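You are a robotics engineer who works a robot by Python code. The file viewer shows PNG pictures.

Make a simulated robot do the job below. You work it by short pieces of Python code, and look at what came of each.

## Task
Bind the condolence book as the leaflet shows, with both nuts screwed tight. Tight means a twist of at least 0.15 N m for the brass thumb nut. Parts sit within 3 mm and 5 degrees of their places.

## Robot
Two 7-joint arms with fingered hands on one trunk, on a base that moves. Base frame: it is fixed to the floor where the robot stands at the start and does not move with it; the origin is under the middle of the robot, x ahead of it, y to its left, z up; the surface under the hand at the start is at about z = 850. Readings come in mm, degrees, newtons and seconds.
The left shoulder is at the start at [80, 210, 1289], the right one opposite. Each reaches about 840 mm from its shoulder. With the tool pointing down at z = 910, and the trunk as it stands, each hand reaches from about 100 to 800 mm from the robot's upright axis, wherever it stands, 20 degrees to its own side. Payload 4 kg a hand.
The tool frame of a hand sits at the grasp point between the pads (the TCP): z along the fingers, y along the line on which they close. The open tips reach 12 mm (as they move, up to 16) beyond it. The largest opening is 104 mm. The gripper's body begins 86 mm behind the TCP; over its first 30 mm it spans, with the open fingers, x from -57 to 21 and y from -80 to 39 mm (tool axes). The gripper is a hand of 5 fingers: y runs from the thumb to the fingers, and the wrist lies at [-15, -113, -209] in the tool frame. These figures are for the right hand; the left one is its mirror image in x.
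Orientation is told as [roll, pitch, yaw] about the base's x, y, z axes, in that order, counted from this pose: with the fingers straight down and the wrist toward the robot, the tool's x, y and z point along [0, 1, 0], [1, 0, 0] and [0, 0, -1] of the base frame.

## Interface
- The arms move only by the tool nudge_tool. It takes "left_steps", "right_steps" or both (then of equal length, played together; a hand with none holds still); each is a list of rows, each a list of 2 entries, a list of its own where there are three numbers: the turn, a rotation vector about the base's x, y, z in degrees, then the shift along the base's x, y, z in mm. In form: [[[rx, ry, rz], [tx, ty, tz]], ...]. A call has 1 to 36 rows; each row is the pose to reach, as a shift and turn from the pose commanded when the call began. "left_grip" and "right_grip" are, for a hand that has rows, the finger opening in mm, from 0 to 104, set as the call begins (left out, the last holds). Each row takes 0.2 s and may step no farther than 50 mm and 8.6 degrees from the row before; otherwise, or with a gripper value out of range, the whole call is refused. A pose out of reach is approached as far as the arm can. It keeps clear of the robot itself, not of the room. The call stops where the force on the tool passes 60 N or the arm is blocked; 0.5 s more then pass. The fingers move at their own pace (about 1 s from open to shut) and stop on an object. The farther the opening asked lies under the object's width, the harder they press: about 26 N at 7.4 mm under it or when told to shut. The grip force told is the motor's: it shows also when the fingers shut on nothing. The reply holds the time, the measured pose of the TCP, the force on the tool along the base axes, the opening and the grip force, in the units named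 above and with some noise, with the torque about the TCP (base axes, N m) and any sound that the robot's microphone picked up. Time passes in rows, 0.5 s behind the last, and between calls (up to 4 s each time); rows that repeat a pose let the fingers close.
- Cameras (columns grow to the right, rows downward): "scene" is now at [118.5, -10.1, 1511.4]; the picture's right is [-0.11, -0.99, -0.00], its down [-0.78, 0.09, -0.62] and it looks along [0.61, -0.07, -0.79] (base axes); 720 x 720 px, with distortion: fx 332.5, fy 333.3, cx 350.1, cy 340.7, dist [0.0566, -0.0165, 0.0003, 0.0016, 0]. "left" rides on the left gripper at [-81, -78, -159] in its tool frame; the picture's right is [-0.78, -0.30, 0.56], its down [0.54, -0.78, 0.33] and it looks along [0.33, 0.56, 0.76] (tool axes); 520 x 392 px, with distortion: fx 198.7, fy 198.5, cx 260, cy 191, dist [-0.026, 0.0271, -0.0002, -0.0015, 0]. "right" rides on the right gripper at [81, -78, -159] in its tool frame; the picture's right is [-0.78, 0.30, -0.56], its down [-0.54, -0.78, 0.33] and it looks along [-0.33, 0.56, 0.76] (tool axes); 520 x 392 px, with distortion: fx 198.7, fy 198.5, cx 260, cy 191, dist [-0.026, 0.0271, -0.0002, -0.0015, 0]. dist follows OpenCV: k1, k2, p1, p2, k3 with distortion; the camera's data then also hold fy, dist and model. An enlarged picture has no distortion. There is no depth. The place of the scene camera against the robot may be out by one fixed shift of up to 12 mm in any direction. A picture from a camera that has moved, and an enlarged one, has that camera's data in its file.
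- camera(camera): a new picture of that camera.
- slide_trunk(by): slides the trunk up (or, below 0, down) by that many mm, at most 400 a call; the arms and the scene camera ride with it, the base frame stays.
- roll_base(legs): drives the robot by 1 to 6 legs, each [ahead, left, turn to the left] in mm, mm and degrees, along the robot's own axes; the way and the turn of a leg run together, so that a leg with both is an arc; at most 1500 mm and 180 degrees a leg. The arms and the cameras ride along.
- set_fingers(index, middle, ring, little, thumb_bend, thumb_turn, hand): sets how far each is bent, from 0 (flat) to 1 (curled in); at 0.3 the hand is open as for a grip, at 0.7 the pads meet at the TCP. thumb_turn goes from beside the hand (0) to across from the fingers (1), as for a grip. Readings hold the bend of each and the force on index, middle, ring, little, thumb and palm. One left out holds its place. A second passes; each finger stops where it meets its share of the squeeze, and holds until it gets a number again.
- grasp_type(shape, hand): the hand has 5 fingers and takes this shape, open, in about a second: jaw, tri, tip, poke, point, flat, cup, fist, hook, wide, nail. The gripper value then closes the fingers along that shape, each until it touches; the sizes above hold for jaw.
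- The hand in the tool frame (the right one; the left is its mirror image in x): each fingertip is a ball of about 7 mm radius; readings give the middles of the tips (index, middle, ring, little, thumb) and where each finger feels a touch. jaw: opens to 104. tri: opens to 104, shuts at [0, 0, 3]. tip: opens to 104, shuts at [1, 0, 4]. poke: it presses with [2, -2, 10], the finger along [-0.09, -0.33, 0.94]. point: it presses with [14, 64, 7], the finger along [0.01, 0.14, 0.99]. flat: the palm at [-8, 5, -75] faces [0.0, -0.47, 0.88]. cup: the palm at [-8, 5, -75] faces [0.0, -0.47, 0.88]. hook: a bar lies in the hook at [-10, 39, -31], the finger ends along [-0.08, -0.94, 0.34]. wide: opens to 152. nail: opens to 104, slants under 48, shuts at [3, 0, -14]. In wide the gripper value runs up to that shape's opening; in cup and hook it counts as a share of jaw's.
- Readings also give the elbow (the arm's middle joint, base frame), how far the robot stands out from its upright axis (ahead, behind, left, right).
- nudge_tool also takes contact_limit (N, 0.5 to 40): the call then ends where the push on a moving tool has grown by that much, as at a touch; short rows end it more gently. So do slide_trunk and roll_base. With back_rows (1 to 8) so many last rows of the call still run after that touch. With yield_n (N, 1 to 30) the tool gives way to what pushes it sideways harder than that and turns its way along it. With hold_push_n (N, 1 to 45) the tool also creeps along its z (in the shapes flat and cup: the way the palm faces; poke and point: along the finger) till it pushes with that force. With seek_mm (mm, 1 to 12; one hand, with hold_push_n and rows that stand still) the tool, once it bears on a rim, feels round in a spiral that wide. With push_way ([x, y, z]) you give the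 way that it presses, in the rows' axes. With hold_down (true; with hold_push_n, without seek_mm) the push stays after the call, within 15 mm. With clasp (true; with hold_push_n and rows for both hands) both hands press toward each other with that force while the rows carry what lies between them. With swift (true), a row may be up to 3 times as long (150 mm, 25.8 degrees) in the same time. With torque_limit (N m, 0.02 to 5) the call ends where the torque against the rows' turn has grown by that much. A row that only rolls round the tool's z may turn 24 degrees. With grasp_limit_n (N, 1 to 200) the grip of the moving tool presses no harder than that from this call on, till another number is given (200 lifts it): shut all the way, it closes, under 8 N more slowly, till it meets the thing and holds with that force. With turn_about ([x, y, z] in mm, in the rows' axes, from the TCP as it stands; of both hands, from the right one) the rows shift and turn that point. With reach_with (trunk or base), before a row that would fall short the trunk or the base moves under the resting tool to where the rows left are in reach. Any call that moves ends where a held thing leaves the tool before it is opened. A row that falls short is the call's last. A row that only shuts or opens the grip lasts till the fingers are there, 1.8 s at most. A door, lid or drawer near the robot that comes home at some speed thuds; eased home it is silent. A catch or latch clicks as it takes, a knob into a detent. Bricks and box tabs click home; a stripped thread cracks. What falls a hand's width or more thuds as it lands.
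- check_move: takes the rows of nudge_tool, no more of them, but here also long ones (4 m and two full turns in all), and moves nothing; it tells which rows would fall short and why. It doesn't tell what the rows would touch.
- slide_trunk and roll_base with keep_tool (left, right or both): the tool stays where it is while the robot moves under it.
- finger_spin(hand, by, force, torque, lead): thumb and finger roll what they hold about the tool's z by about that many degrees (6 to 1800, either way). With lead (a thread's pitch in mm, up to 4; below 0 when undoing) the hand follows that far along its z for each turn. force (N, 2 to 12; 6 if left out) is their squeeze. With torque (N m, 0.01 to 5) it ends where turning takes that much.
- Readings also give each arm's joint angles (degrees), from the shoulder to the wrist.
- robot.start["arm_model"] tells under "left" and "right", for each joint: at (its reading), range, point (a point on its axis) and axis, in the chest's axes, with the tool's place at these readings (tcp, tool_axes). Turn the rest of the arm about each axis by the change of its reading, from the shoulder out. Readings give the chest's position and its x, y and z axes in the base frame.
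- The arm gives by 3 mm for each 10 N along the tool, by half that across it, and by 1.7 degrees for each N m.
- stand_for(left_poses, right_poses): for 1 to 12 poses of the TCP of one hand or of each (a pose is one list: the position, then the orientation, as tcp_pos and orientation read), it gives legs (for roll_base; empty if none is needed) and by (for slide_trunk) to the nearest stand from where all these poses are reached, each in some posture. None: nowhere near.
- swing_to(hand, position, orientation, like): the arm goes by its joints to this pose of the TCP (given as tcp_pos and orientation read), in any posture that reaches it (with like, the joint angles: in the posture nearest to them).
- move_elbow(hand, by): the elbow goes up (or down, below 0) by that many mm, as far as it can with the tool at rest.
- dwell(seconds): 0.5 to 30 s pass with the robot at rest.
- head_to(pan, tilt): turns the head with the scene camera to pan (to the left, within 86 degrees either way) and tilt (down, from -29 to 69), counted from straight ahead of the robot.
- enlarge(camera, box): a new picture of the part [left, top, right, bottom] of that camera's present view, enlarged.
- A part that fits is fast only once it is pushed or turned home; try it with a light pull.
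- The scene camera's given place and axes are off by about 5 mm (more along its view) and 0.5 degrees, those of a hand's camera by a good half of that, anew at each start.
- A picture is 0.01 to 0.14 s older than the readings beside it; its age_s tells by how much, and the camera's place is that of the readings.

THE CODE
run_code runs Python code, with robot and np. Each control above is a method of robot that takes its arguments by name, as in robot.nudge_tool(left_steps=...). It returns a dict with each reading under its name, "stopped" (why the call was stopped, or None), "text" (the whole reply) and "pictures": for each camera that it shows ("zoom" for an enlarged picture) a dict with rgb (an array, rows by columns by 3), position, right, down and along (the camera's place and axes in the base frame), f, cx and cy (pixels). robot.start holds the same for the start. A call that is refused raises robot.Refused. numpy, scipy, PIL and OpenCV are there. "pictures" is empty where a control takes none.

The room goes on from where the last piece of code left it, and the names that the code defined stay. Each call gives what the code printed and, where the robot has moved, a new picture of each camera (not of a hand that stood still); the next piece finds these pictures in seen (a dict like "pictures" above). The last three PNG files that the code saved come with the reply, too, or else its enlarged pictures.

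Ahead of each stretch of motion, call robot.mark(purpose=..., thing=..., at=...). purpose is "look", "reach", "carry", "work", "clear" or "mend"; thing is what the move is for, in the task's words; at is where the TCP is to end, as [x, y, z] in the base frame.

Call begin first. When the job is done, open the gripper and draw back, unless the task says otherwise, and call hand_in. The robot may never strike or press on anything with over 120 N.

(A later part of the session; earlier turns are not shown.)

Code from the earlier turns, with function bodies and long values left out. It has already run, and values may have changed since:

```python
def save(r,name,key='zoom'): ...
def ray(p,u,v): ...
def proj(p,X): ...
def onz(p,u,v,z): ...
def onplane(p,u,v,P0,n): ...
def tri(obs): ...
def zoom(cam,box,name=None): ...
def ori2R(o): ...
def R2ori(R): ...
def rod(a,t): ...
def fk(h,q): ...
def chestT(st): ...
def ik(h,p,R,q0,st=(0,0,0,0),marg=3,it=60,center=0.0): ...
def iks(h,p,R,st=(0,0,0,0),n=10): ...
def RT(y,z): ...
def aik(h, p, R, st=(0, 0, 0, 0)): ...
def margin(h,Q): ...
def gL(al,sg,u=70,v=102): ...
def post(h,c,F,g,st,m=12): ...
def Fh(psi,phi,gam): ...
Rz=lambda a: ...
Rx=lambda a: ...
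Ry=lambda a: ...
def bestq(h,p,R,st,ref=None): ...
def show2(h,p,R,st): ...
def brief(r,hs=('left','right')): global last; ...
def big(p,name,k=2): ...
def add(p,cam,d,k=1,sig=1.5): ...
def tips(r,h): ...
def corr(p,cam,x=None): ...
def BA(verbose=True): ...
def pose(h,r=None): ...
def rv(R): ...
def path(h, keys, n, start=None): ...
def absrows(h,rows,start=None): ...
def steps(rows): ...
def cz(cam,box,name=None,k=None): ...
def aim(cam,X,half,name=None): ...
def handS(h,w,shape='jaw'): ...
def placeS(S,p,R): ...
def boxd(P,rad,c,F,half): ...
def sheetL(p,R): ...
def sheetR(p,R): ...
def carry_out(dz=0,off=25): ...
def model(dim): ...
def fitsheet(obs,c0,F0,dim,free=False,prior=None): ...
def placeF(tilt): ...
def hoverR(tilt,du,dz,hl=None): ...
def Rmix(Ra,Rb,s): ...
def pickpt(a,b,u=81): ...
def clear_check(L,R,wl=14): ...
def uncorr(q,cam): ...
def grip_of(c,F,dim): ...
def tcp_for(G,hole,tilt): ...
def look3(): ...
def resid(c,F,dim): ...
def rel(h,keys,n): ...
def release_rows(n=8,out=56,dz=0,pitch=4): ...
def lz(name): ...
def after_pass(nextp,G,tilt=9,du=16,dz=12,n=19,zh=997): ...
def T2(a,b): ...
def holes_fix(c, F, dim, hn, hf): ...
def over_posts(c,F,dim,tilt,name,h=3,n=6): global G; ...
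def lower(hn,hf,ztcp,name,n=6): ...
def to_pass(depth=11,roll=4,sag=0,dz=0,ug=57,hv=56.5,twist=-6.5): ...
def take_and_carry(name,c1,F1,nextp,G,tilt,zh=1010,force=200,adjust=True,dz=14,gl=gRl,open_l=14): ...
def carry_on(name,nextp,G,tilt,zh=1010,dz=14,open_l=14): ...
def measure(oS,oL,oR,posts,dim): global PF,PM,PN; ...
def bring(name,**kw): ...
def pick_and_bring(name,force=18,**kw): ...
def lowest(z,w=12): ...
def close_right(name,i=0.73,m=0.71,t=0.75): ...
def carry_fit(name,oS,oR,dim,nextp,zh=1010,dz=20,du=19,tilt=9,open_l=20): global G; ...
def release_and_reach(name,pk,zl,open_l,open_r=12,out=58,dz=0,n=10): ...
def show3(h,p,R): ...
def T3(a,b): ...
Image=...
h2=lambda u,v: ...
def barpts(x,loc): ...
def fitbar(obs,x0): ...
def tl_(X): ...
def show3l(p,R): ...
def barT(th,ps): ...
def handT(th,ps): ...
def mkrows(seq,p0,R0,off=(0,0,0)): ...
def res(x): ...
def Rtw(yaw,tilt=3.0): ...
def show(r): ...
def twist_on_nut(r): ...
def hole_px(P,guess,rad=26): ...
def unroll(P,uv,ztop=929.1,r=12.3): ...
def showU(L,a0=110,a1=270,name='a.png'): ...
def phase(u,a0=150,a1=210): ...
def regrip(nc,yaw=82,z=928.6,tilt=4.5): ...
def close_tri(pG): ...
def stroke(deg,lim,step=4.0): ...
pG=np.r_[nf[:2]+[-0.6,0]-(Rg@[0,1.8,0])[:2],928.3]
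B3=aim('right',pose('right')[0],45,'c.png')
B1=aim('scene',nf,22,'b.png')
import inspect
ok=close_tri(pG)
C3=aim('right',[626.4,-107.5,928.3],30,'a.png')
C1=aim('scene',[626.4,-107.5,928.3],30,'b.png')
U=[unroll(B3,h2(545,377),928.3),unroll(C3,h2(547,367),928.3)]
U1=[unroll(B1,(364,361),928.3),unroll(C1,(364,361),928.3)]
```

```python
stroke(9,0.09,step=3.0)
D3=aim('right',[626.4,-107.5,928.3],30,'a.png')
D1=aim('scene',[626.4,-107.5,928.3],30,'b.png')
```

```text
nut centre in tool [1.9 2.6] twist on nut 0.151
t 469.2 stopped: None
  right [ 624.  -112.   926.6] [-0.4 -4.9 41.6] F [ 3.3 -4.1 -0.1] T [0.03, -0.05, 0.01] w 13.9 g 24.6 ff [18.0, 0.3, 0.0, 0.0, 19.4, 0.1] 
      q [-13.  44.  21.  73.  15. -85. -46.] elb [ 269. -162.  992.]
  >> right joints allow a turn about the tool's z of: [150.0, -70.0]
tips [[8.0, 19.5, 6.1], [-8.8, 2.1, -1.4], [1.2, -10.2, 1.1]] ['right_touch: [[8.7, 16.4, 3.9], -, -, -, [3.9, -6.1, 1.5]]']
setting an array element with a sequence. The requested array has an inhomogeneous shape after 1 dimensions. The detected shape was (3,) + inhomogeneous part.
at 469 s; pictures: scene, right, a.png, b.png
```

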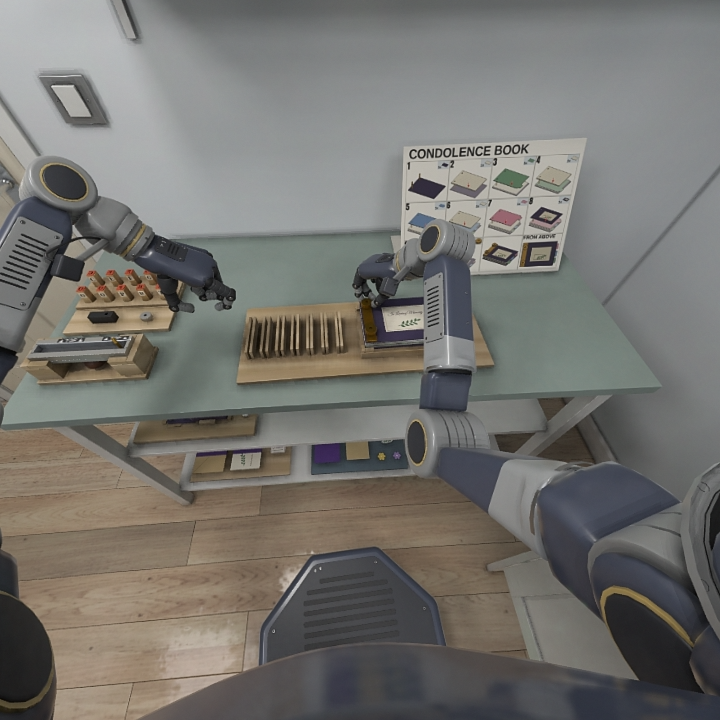

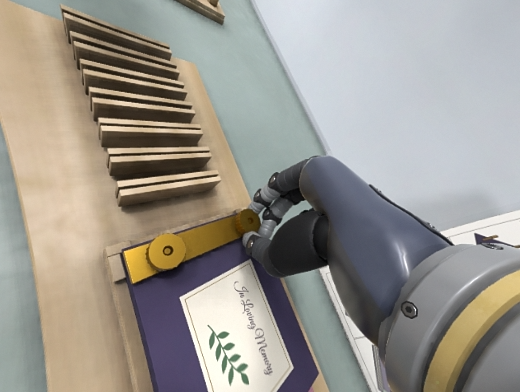

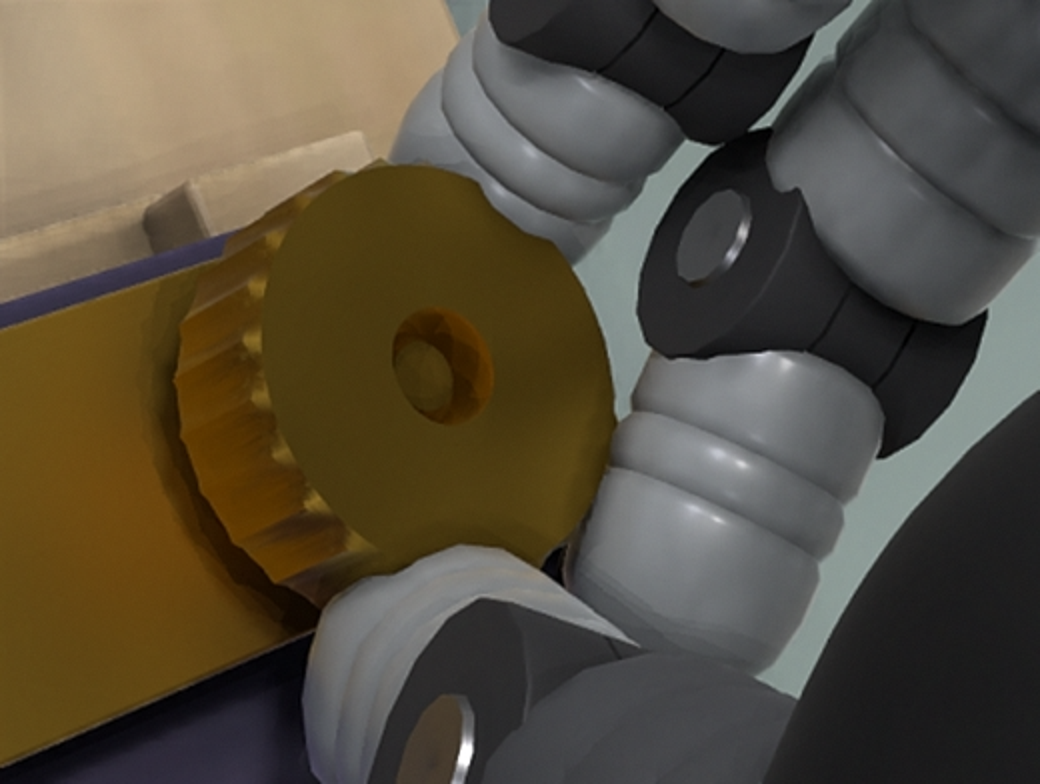

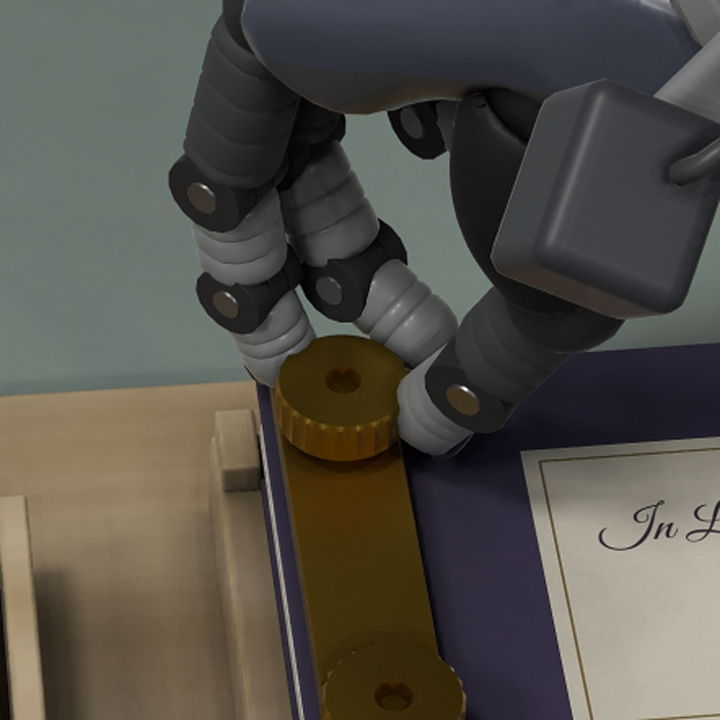

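```python
U=[unroll(B3,h2(545,377),928.3),unroll(C3,h2(547,367),928.3),unroll(D3,h2(444,366),928.3)]
showU(U,110,270,'a.png')
U1=[unroll(B1,(364,361),928.3),unroll(C1,(364,361),928.3),unroll(D1,(343,379),928.3)]
showU(U1,110,270,'b.png')
print('far',onz(C1,364,361,928.3),onz(D1,343,379,928.3), onz(D3,*h2(444,366),928.3))
print('near',onz(C1,412,677,928.8),onz(D1,393,695,928.8))
print(last['text'])
```

```text
far [ 627.3 -106.9  928.3] [ 622.8 -103.2  928.3] [ 622.3 -104.   928.3]
near [ 549.9 -103.8  928.8] [ 545.8 -100.8  928.8]
time: 469.2
left_tcp_pos: [540.4, 196.8, 1019.9]
left_orientation: [-0.1, 0.1, -92.9]
left_contact_force: [-0.1, 0.8, -0.7]
left_torque: [-0.02, 0.0, 0.01]
left_width: 34.3
left_grip_force: 0.0
left_shape: nail
left_bend: [0.69, 0.93, 0.95, 0.96, 0.49, 1.0]
left_finger forces: [0.0, 0.0, 0.0, 0.1, 0.1, 0.1]
left_fingertips: [[-2.1, 24.1, -13.8], [8.4, -4.0, -48.1], [24.8, -6.6, -55.4], [35.8, -8.3, -61.9], [-2.4, -25.2, -15.1]]
left_joint angles: [38.6, 73.4, -58.2, 64.1, 95.8, -98.0, -68.7]
left_elbow: [291.4, 400.0, 1125.6]
right_tcp_pos: [624.0, -112.0, 926.6]
right_orientation: [-0.4, -4.9, 41.6]
right_contact_force: [3.3, -4.1, -0.1]
right_torque: [0.03, -0.05, 0.01]
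right_width: 13.9
right_grip_force: 24.6
right_shape: tri
right_bend: [0.59, 0.73, 1.0, 1.0, 0.65, 1.0]
right_finger forces: [18.0, 0.3, 0.0, 0.0, 19.4, 0.1]
right_fingertips: [[8.0, 19.5, 6.1], [-8.8, 2.1, -1.4], [-25.7, -5.1, -65.0], [-36.6, -4.9, -70.5], [1.2, -10.2, 1.1]]
right_touch: [[8.7, 16.4, 3.9], -, -, -, [3.9, -6.1, 1.5]]
right_joint angles: [-12.8, 44.0, 21.2, 72.6, 15.1, -84.7, -45.8]
right_elbow: [269.2, -162.5, 991.8]
right joints allow a turn about the tool's z of: [150.0, -70.0]
trunk travel left (down, up): [-594.0, 246.0]
robot x, y, heading: [1.3, 0.9, 0.0]
stands out: [677.0, 270.0, 474.0, 287.0]
chest position: [3.6, -0.0, 1219.3]
chest axes: [[1.0, -0.0004, -0.0037], [0.0004, 1.0, 0.0001], [0.0037, -0.0001, 1.0]]
head pan, tilt: [-6.4, 51.7]
at 469 s; pictures: a.png, b.png
```

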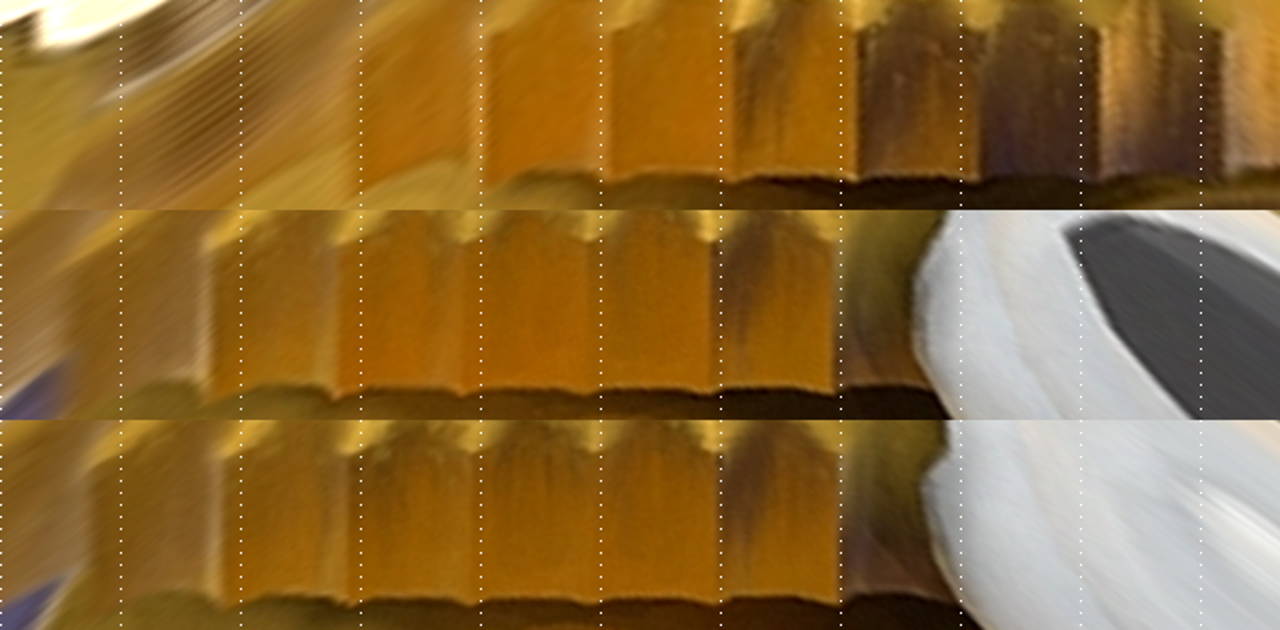

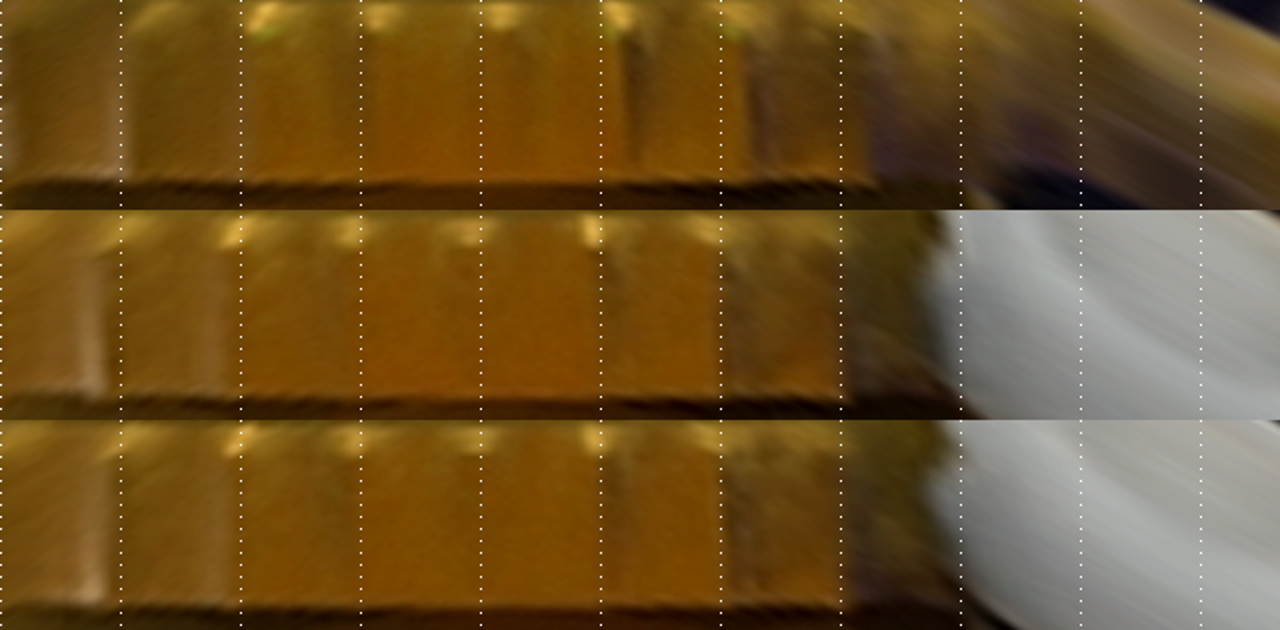

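```python
nf=np.array([622.0,-103.8,928.3])
p,R=pose('right'); Rg=Rtw(82,4.5)
pG=np.r_[nf[:2]+[-1.8,0.4]-(Rg@[0,1.8,0])[:2],928.4]
rows=path('right',[(2,p+[0,0,0.5],R),(10,pG,Rg)],10)
print(max(np.linalg.norm(np.array(rows[i+1][0])-rows[i][0]) for i in range(len(rows)-1)))
robot.mark(purpose='mend',thing='thumb nut',at=pG.round(1).tolist())
r=robot.nudge_tool(right_steps=rows,right_grip=36); brief(r,['right']); print('aim',pG)
E3=aim('right',nf,30,'a.png'); E1=aim('scene',nf,30,'b.png')
```

```text
7.423751814278278
t 473.5 stopped: None
  right [ 618.3 -102.   929.3] [ 0.1 -4.1 82.3] F [0.3 0.7 0.3] T [-0.01, -0.01, 0.0] w 37.1 g 0.1 ff [1.4, 0.0, 0.0, 0.1, 0.1, 0.1] 
      q [ -4.  59.  16.  44.  28. -99. -82.] elb [ 329. -188. 1052.]
  >> right joints allow a turn about the tool's z of: [190.0, -30.0]
aim [ 620.  -105.2  928.4]
at 473 s; pictures: scene, right, a.png, b.png
```

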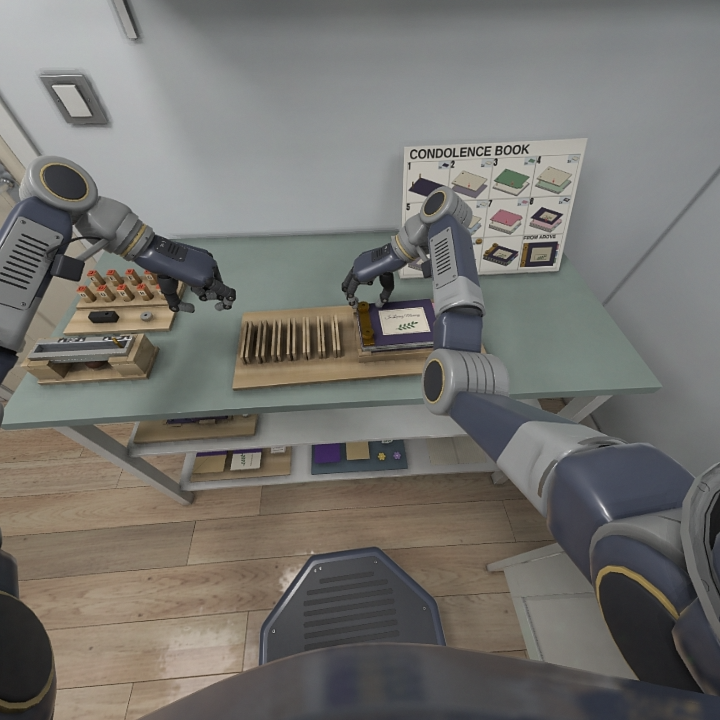

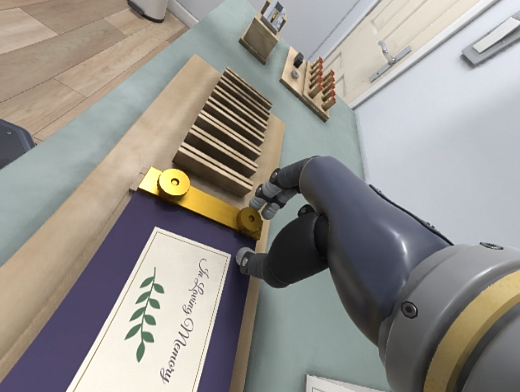

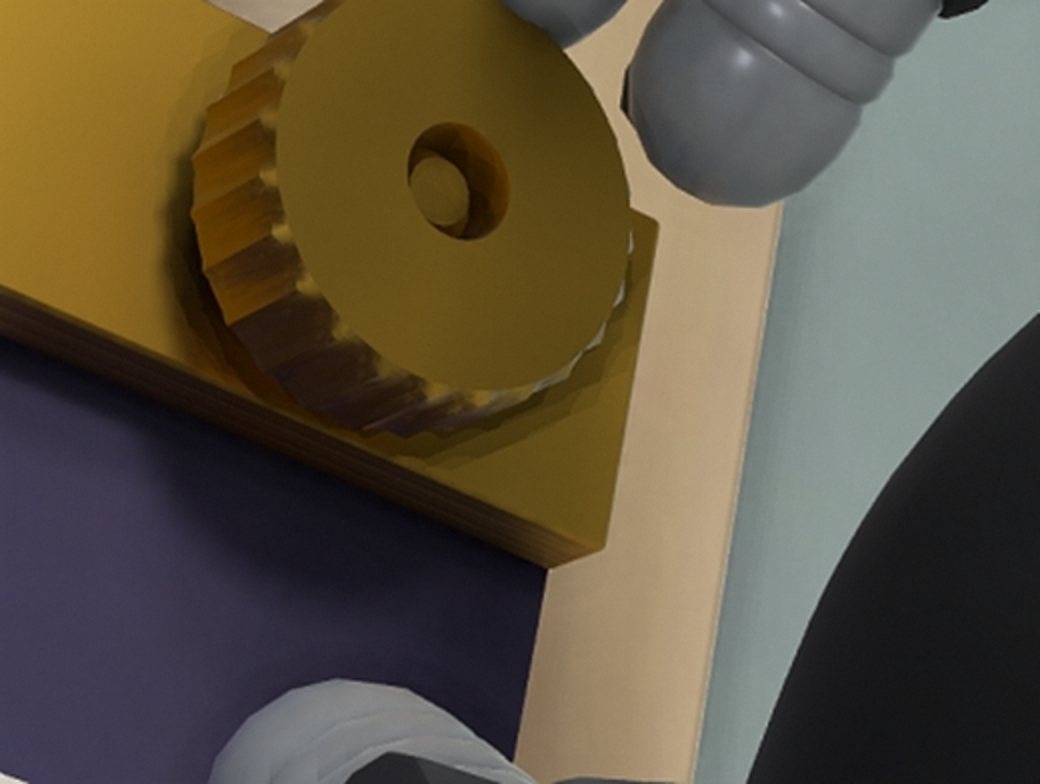

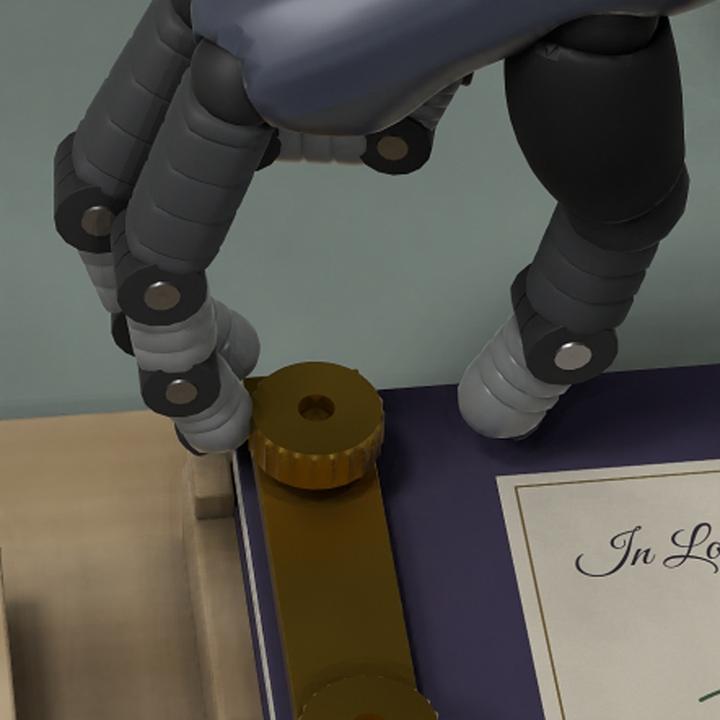

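```python
a=onz(E1,316,407,928.3); b=onz(E3,*h2(459,181),928.3); print(a,b)
S0=robot.start['pictures']['scene']; S1=robot.camera(camera='scene')['pictures']['scene']
im0=Image.fromarray(S0['rgb']).crop((200,260,520,420)).resize((1280,640),Image.BICUBIC)
im1=Image.fromarray(S1['rgb']).crop((200,260,520,420)).resize((1280,640),Image.BICUBIC)
o=Image.new('RGB',(1280,1280)); o.paste(im0,(0,0)); o.paste(im1,(0,640)); o.save('c.png')
for k in ('position','along','right'): print(k,S0[k],S1[k])
```

```text
[613.7 -93.6 928.3] [615.  -93.1 928.3]
position [ 118.5  -10.1 1511.4] [ 119.5   -8.3 1441.3]
along [ 0.6 -0.1 -0.8] [ 0.6 -0.1 -0.8]
right [-0.1 -1.  -0. ] [-0.1 -1.   0. ]
at 473 s; pictures: c.png
```

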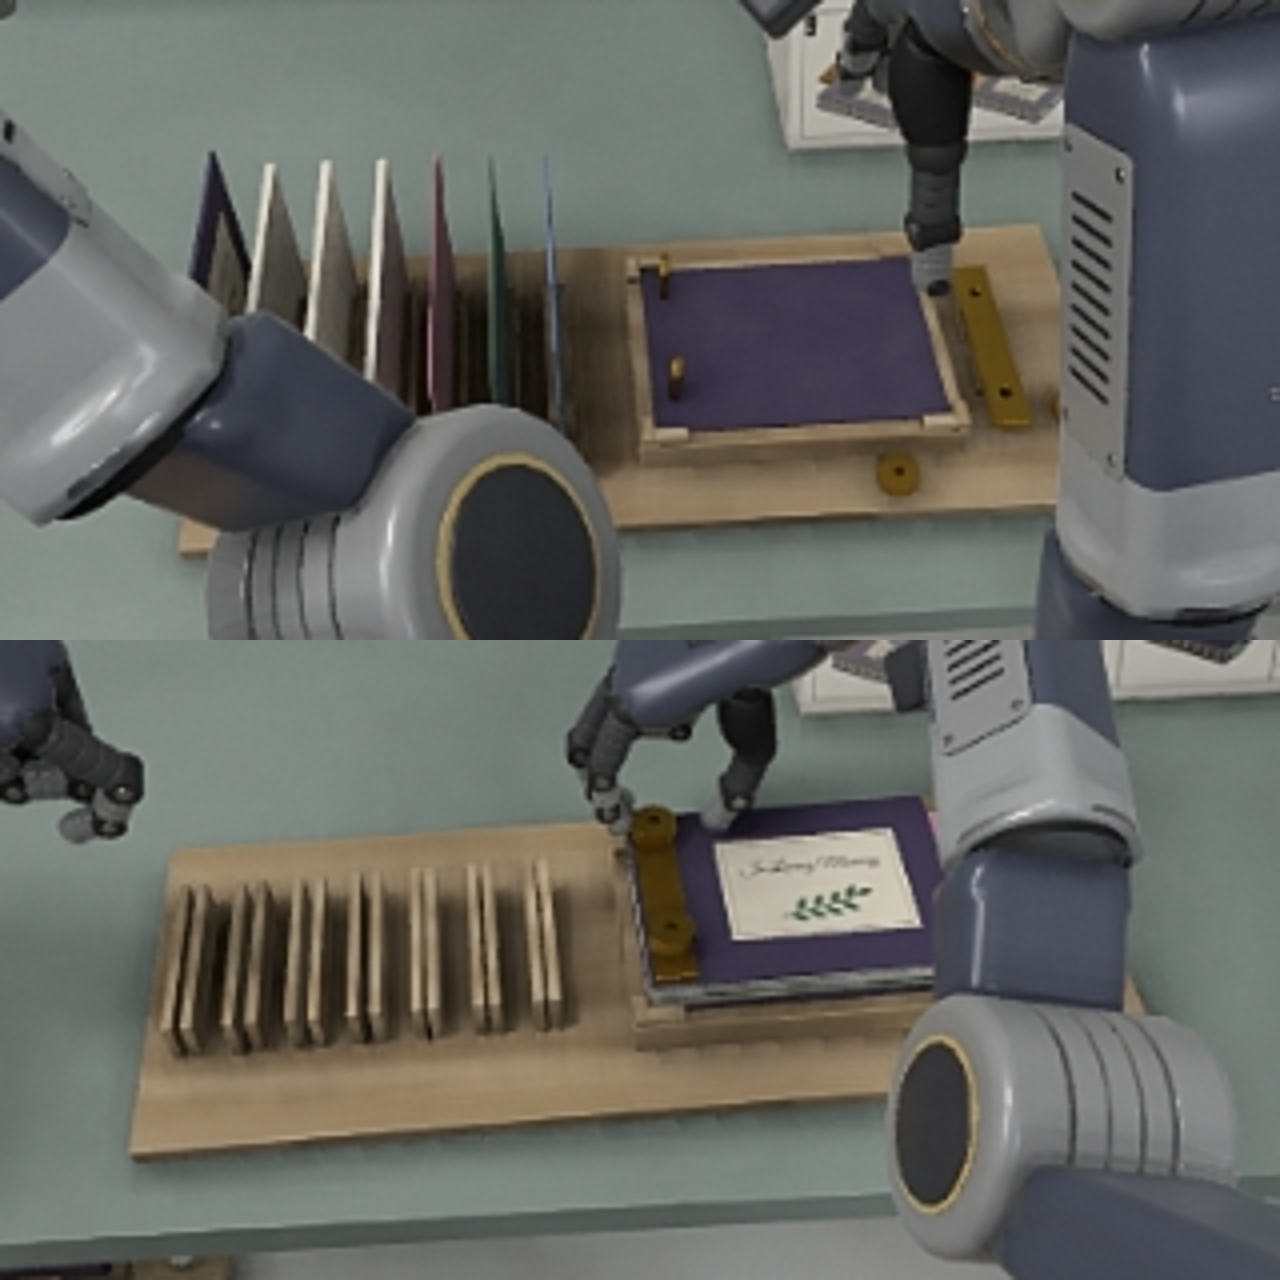

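```python
def px0(u,v): return 200+(u+0.5)/4-0.5,260+(v+0.5)/4-0.5
def px1(u,v): return 200+(u+0.5)/4-0.5,260+(v-640+0.5)/4-0.5
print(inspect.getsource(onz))
print('near-left corner',onz(S0,*px0(180,549),860),onz(S1,*px1(131,1155),860))
print('front edge',onz(S0,*px0(1050,506),860),onz(S0,*px0(620,528),860),'|',onz(S1,*px1(880,1098),860),onz(S1,*px1(500,1127),860))
print('posts0',onz(S0,*px0(664,297),895),onz(S0,*px0(676,397),895))
print('nuts',onz(S1,*px1(653,819),928.3),onz(S1,*px1(671,927),928.5))
print('frame corner',onz(S0,*px0(641,461),860),onz(S1,*px1(637,1046),860))
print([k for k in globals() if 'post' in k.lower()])
```

```text
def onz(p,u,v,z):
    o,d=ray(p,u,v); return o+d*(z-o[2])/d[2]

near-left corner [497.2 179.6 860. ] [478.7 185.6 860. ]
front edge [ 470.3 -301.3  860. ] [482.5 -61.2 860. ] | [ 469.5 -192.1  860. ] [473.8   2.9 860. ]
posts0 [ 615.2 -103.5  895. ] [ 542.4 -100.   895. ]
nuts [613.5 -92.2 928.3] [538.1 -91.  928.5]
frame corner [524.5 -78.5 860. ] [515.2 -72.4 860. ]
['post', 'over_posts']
at 473 s; pictures: none, as the robot has not moved
```

```python
nf=np.array([613.9,-93.4,928.3])
p,R=pose('right'); Rg=Rtw(82,4.5)
pG=np.r_[nf[:2]+[-1.6,0.3]-(Rg@[0,1.8,0])[:2],928.2]
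rows=path('right',[(4,pG,Rg)],4)
robot.mark(purpose='mend',thing='thumb nut',at=pG.round(1).tolist())
r=robot.nudge_tool(right_steps=rows); brief(r,['right']); print('aim',pG)
F3=aim('right',nf,30,'a.png'); F1=aim('scene',nf,30,'b.png')
print([k for k in robot.camera(camera='left').keys()])
```

```text
t 474.7 stopped: None
  right [611.8 -94.7 927.5] [ 0.2 -4.5 82.1] F [0.3 0.2 0.7] T [0.02, -0.02, -0.04] w 36.5 g 0.0 ff [0.0, 0.0, 0.0, 0.1, 0.1, 0.0] 
      q [  -4.   58.   16.   47.   29. -100.  -81.] elb [ 321. -186. 1042.]
  >> right joints allow a turn about the tool's z of: [190.0, -30.0]
aim [612.1 -94.9 928.2]
['stopped', 'text', 'taken', 'pictures']
at 475 s; pictures: scene, right, a.png, b.png
```

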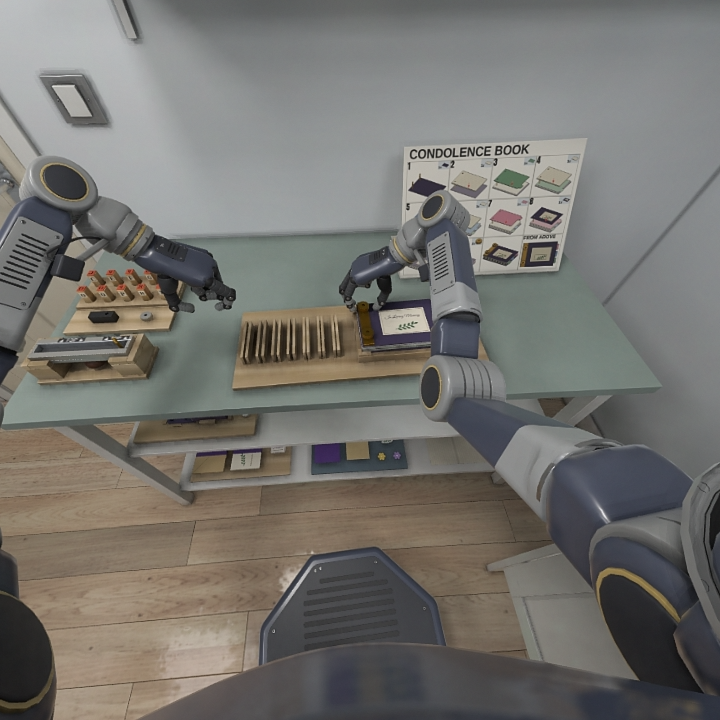

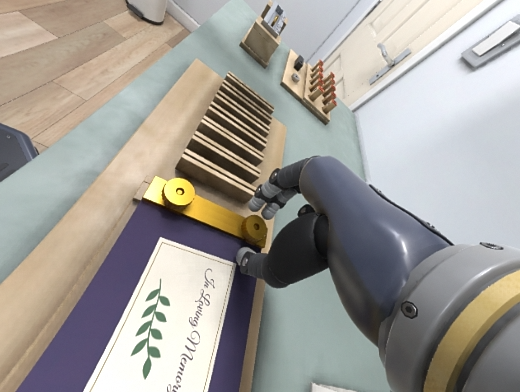

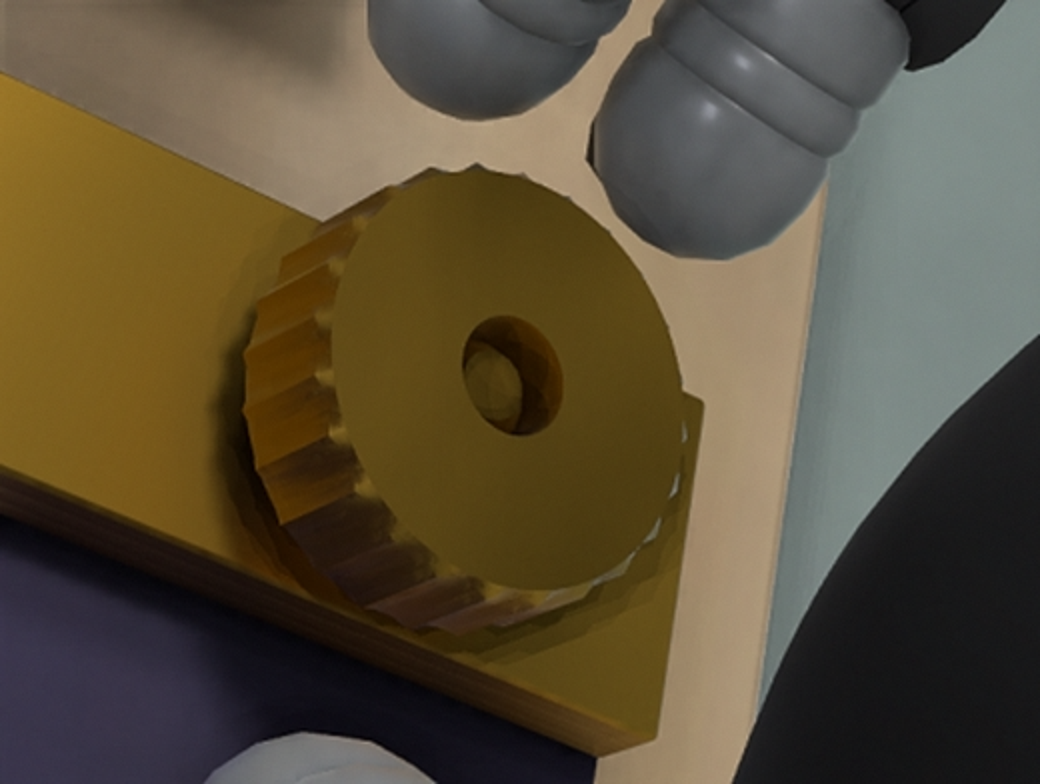

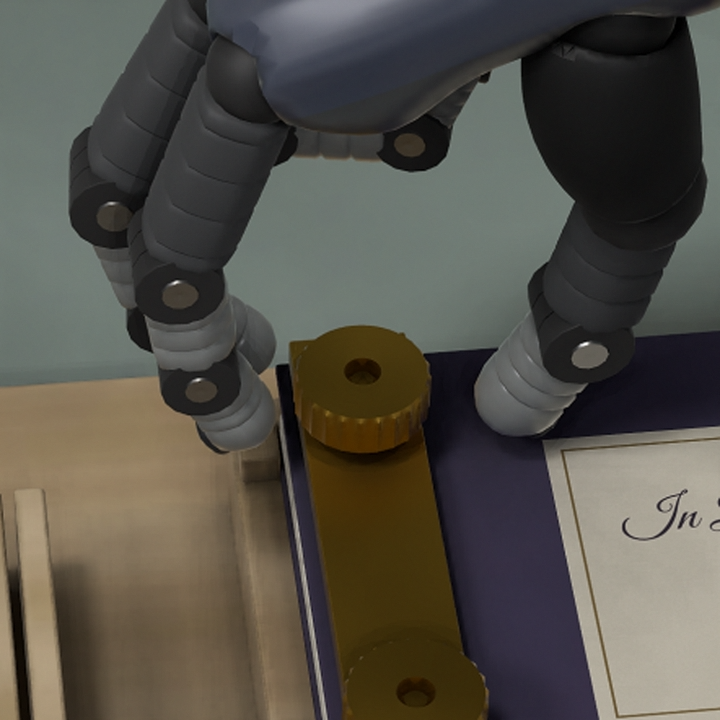

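```python
a=onz(F1,362,371,928.3); b=onz(F3,*h2(513,375),928.3); print(a,b, 'before', onz(B1,364,361,928.3), onz(B3,*h2(545,377),928.3))
p,R=pose('right'); print('nut in tool',R.T@(b-p))
pG=np.array([610.9,-94.9,928.2])
robot.mark(purpose='reach',thing='thumb nut',at=pG.round(1).tolist())
ok=close_tri(pG); print('ok',ok)
if ok:
    c=twist_on_nut(last)
    p,R=pose('right'); ax=(R@np.r_[c,0]).round(2).tolist()
    robot.mark(purpose='work',thing='thumb nut',at=p.round(1).tolist())
    r=robot.nudge_tool(right_steps=[[[0,0,-min(4.0*k,28)],[0,0,0]] for k in range(1,10)],turn_about=ax,torque_limit=0.3); brief(r,['right']); show(r)
    try: twist_on_nut(r)
    except Exception as e: print(e)
    print([l for l in r['text'].split('\n') if 'mean' in l])
G3=aim('right',nf,30,'a.png'); G1=aim('scene',nf,30,'b.png')
```

```text
[613.7 -93.5 928.3] [613.  -92.2 928.3] before [ 627.2 -106.7  928.3] [ 627.1 -106.2  928.3]
nut in tool [-0.9  2.7 -0.6]
t 476.8 stopped: None
  right [611.4 -94.7 927.7] [ 0.3 -4.6 81.5] F [ 1.  -0.3  0.5] T [-0.01, -0.01, -0.08] w 17.4 g 25.2 ff [11.8, 13.6, 0.0, 0.1, 21.9, 0.0] 
      q [  -5.   57.   16.   48.   28. -100.  -80.] elb [ 319. -184. 1042.]
  >> right joints allow a turn about the tool's z of: [190.0, -30.0]
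tips [[9.6, 17.4, 3.1], [-7.3, 15.8, 4.0], [0.6, -13.7, 2.1]] ['right_mean force: [0.91, 0.64, 0.26]', 'right_touch: [[7.5, 12.5, 3.6], [-5.7, 13.9, 2.2], -, -, [0.1, -10.3, 1.8]]']
ok False
at 477 s; pictures: scene, right, a.png, b.png
```

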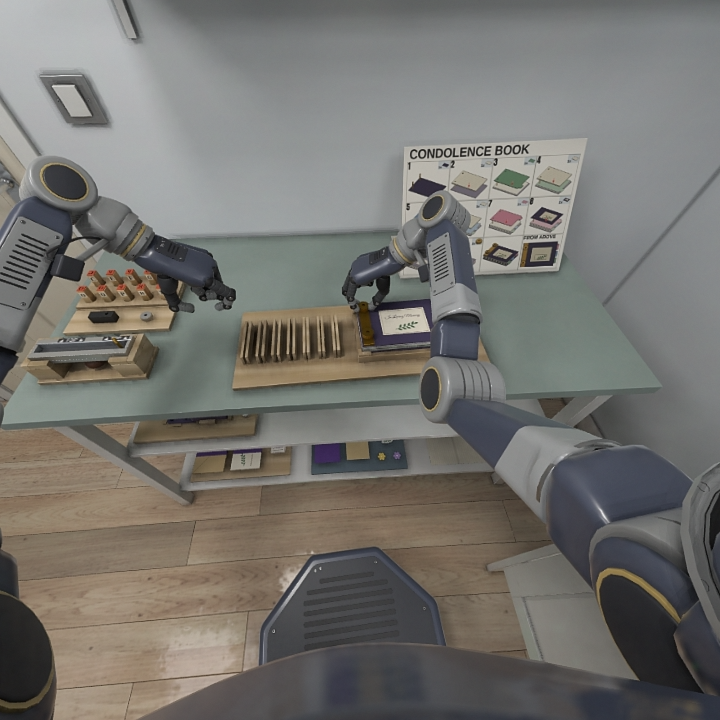

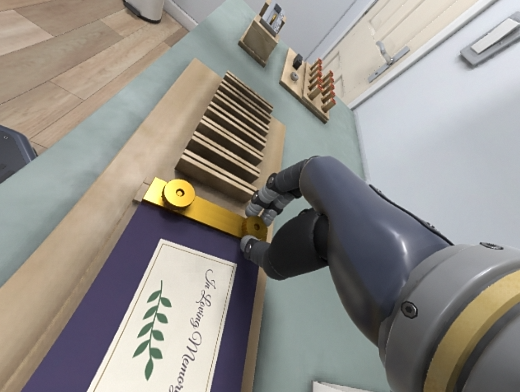

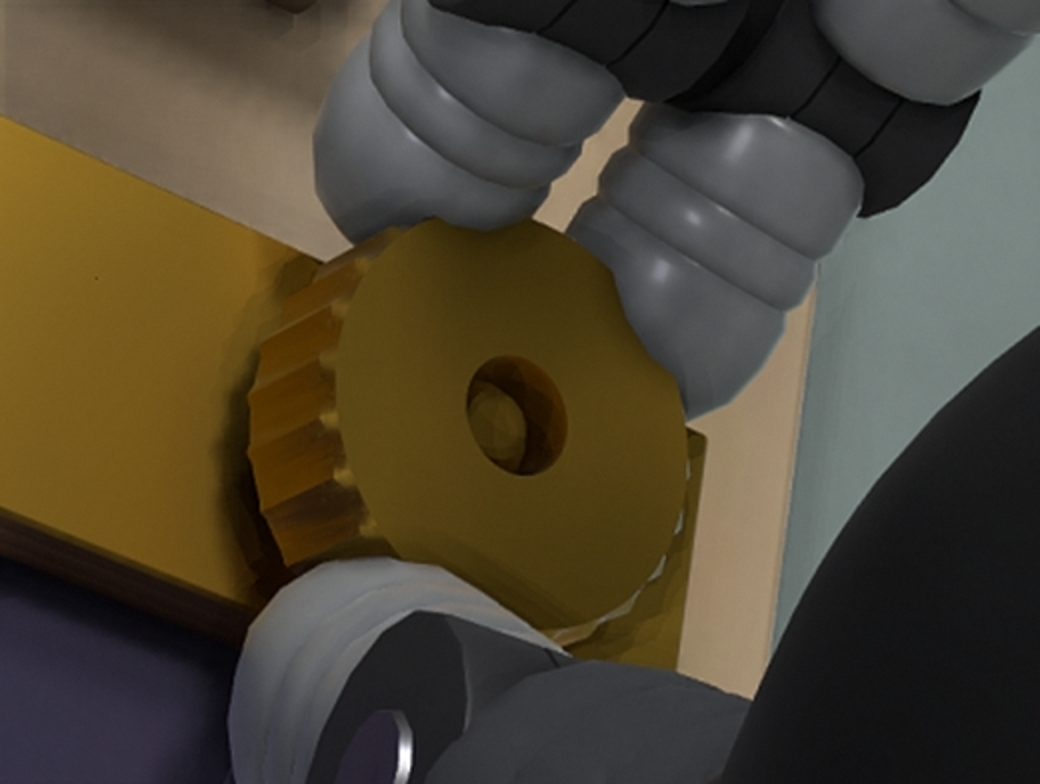

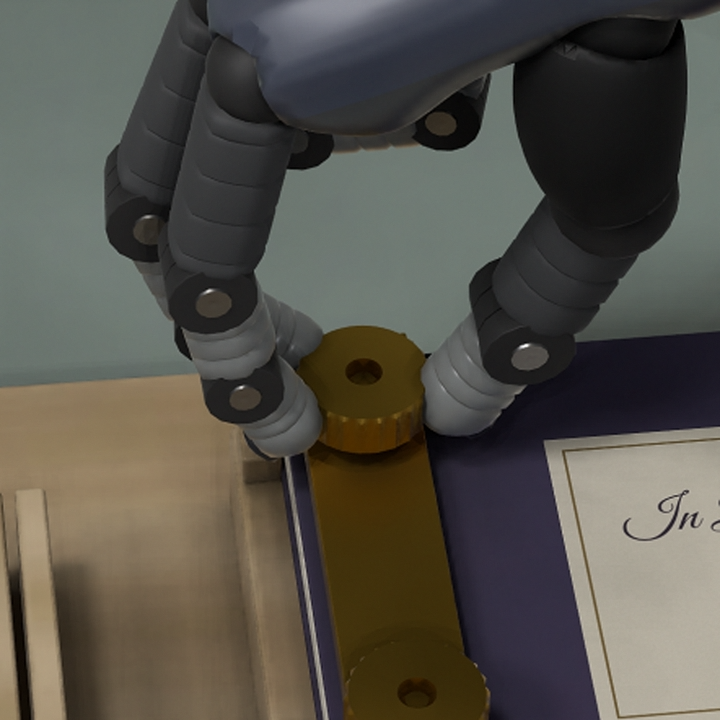

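```python
c=twist_on_nut(last)
p,R=pose('right'); ax=(R@np.r_[c,0]).round(2).tolist()
robot.mark(purpose='work',thing='thumb nut',at=p.round(1).tolist())
r=robot.nudge_tool(right_steps=[[[0,0,-min(4.0*k,28)],[0,0,0]] for k in range(1,9)],turn_about=ax,torque_limit=0.34); brief(r,['right']); show(r)
try: twist_on_nut(r)
except Exception as e: print(e)
print([l for l in r['text'].split('\n') if 'mean' in l])
H3=aim('right',nf,30,'a.png'); H1=aim('scene',nf,30,'b.png')
```

```text
nut centre in tool [-0.1  2.6] twist on nut -0.077
t 478.9 stopped: None
  right [610.  -95.1 928.4] [ 0.2 -4.7 54.1] F [-0.5  0.2  0.1] T [0.0, -0.01, 0.22] w 16.1 g 25.5 ff [15.0, 12.7, 0.1, 0.0, 23.7, 0.0] 
      q [-11.  46.  19.  69.  22. -90. -55.] elb [ 277. -167.  997.]
  >> right joints allow a turn about the tool's z of: [170.0, -70.0]
tips [[10.3, 13.5, 3.3], [-9.1, 17.6, 4.3], [-4.9, -15.2, 1.4]] ['right_touch: [[7.8, 11.0, 2.2], [-7.7, 14.3, 3.8], -, -, [-3.6, -9.3, 1.5]]']
nut centre in tool [-1.9  3.2] twist on nut 0.218
[]
at 479 s; pictures: scene, right, a.png, b.png
```

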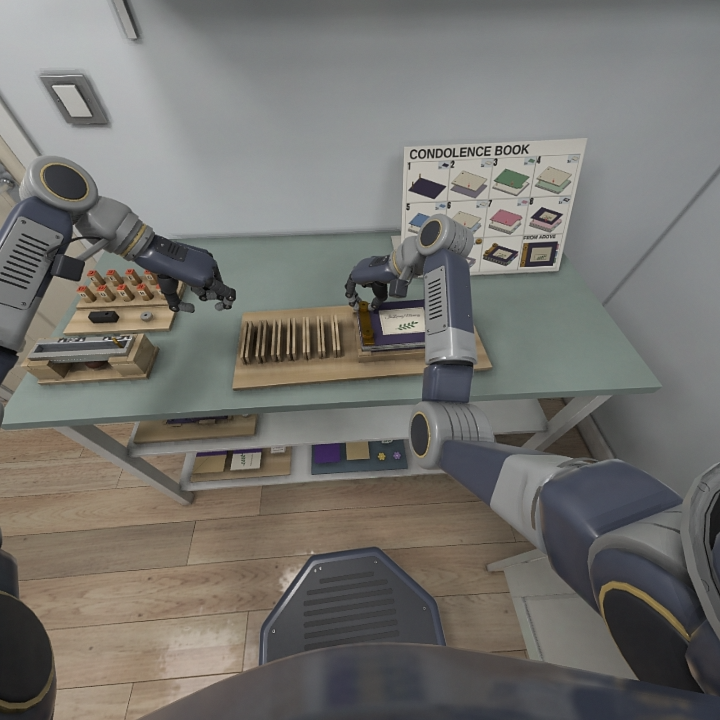

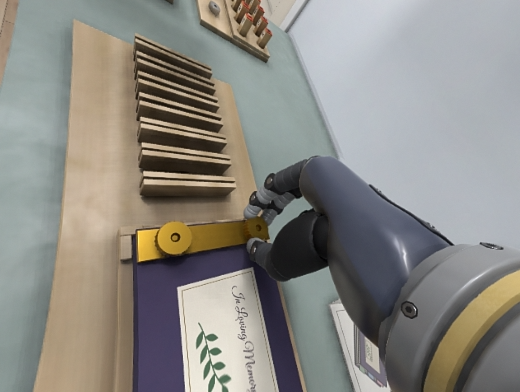

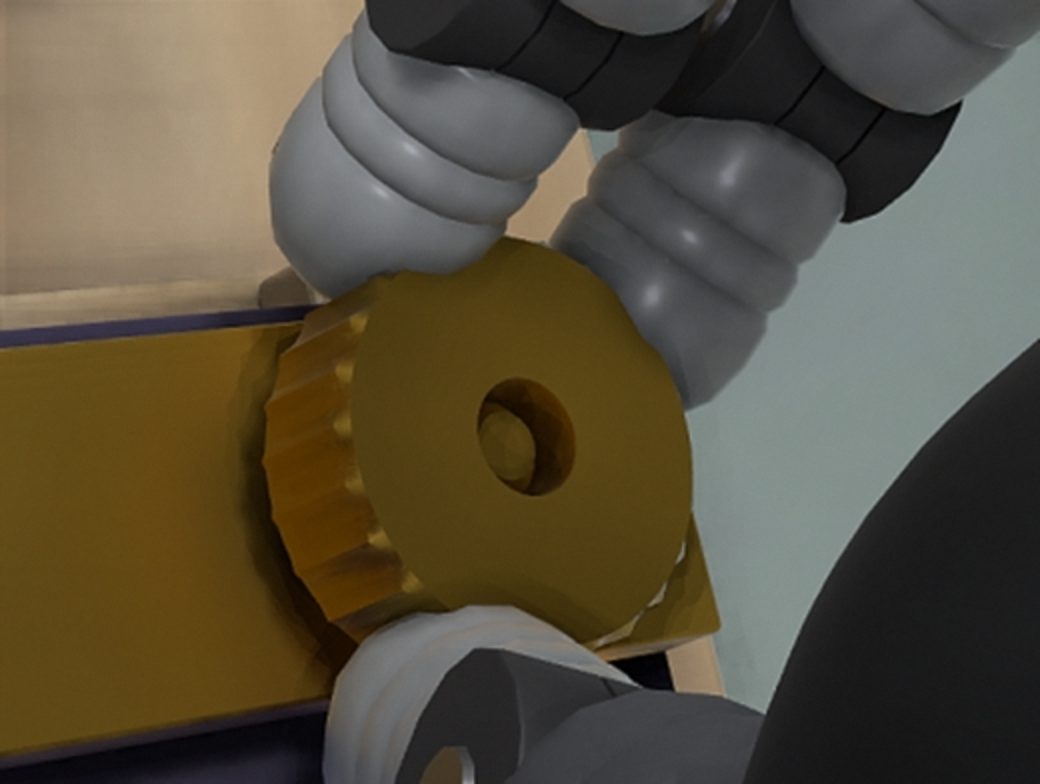

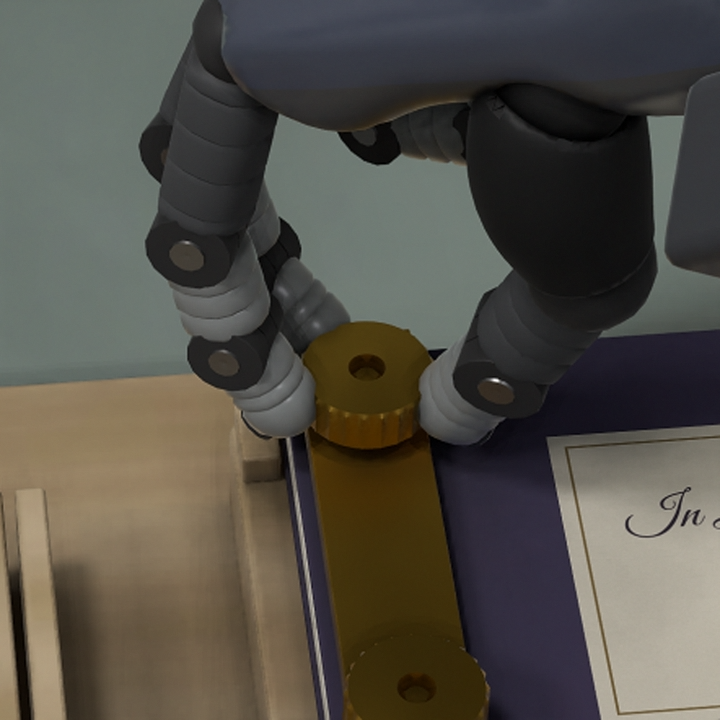

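```python
p,R=pose('right')
pE=np.array([520.,-290.,1060.]); RE=ori2R([0,0,35])
rows=path('right',[(3,p+[0,0,0.3],R),(7,p+[0,0,45],R),(16,pE,RE)],16)
st=[(np.linalg.norm(np.array(rows[i+1][0])-rows[i][0]),np.linalg.norm(np.array(rows[i+1][1])-rows[i][1])) for i in range(len(rows)-1)]
print(np.max(st,0)); print(np.array([x[1] for x in rows]))
cm=robot.check_move(right_steps=rows); print(cm['text'])
```

```text
[ 3.3 37.5]
[[   0.     0.     0. ]
 [   0.     0.     0.1]
 [   0.     0.     0.3]
 [   0.     0.     5.4]
 [   0.     0.    17.5]
 [   0.     0.    32.2]
 [   0.     0.    45. ]
 [  -3.1   -6.7   56.2]
 [ -11.4  -24.6   68.6]
 [ -23.3  -50.5   81.4]
 [ -37.5  -81.3   94. ]
 [ -52.5 -113.6  105.8]
 [ -66.7 -144.4  116.1]
 [ -78.6 -170.3  124.3]
 [ -86.9 -188.2  129.7]
 [ -90.  -194.9  131.6]]
every row is in reach
right fingertips at the last pose, as now bent (base frame): [[527.0, -273.0, 1057.0], [540.0, -287.0, 1056.0], [531.0, -312.0, 1126.0], [537.0, -323.0, 1131.0], [512.0, -302.0, 1059.0]]
at 479 s; pictures: scene
```

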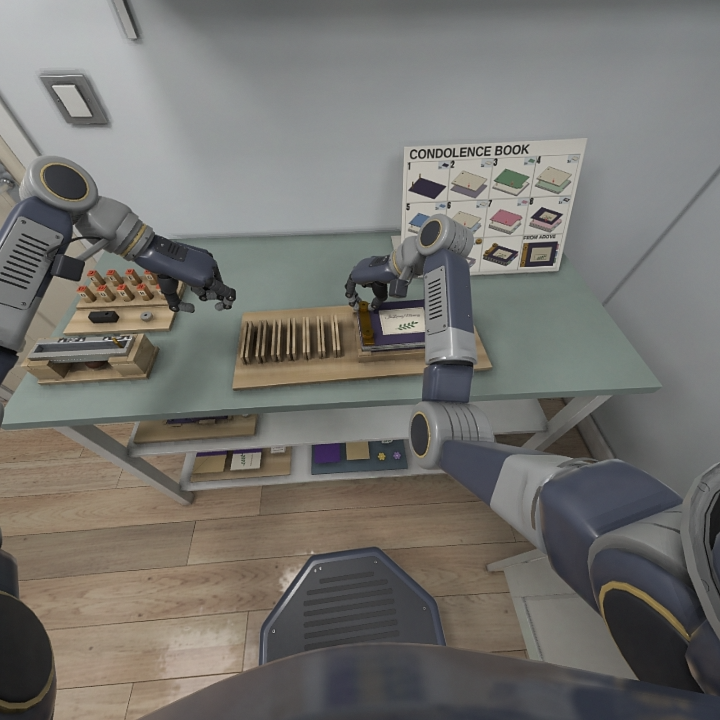

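```python
robot.mark(purpose='clear',thing='thumb nut',at=pE.tolist())
r=robot.nudge_tool(right_steps=rows,right_grip=44); brief(r)
K1=aim('scene',[570,-175,915],125,'a.png')
K3=aim('right',[570,-175,915],125,'b.png')
K2=aim('left',[570,-130,915],100,'c.png')
```

```text
t 483.7 stopped: None
  left [ 539.9  197.2 1020.1] [ -0.1   0.1 -92.9] F [ 0.1 -0.1 -0.4] T [0.03, 0.03, 0.0] w 34.3 g 0.0 ff [0.0, 0.0, 0.1, 0.0, 0.0, 0.0] 
      q [ 38.  73. -58.  64.  96. -98. -69.] elb [ 294.  403. 1123.]
  right [ 521.7 -289.  1059.9] [-0.2  0.  35. ] F [-0.1  0.2 -0.8] T [0.01, 0.0, 0.01] w 43.9 g 0.1 ff [0.0, 0.0, 0.0, 0.0, 0.0, 0.0] 
      q [  27.   52.   -4.   92.   38. -116.  -33.] elb [ 278. -312. 1017.]
  >> right joints allow a turn about the tool's z of: [210.0, -110.0]
at 484 s; pictures: scene, right, a.png, b.png, c.png
```

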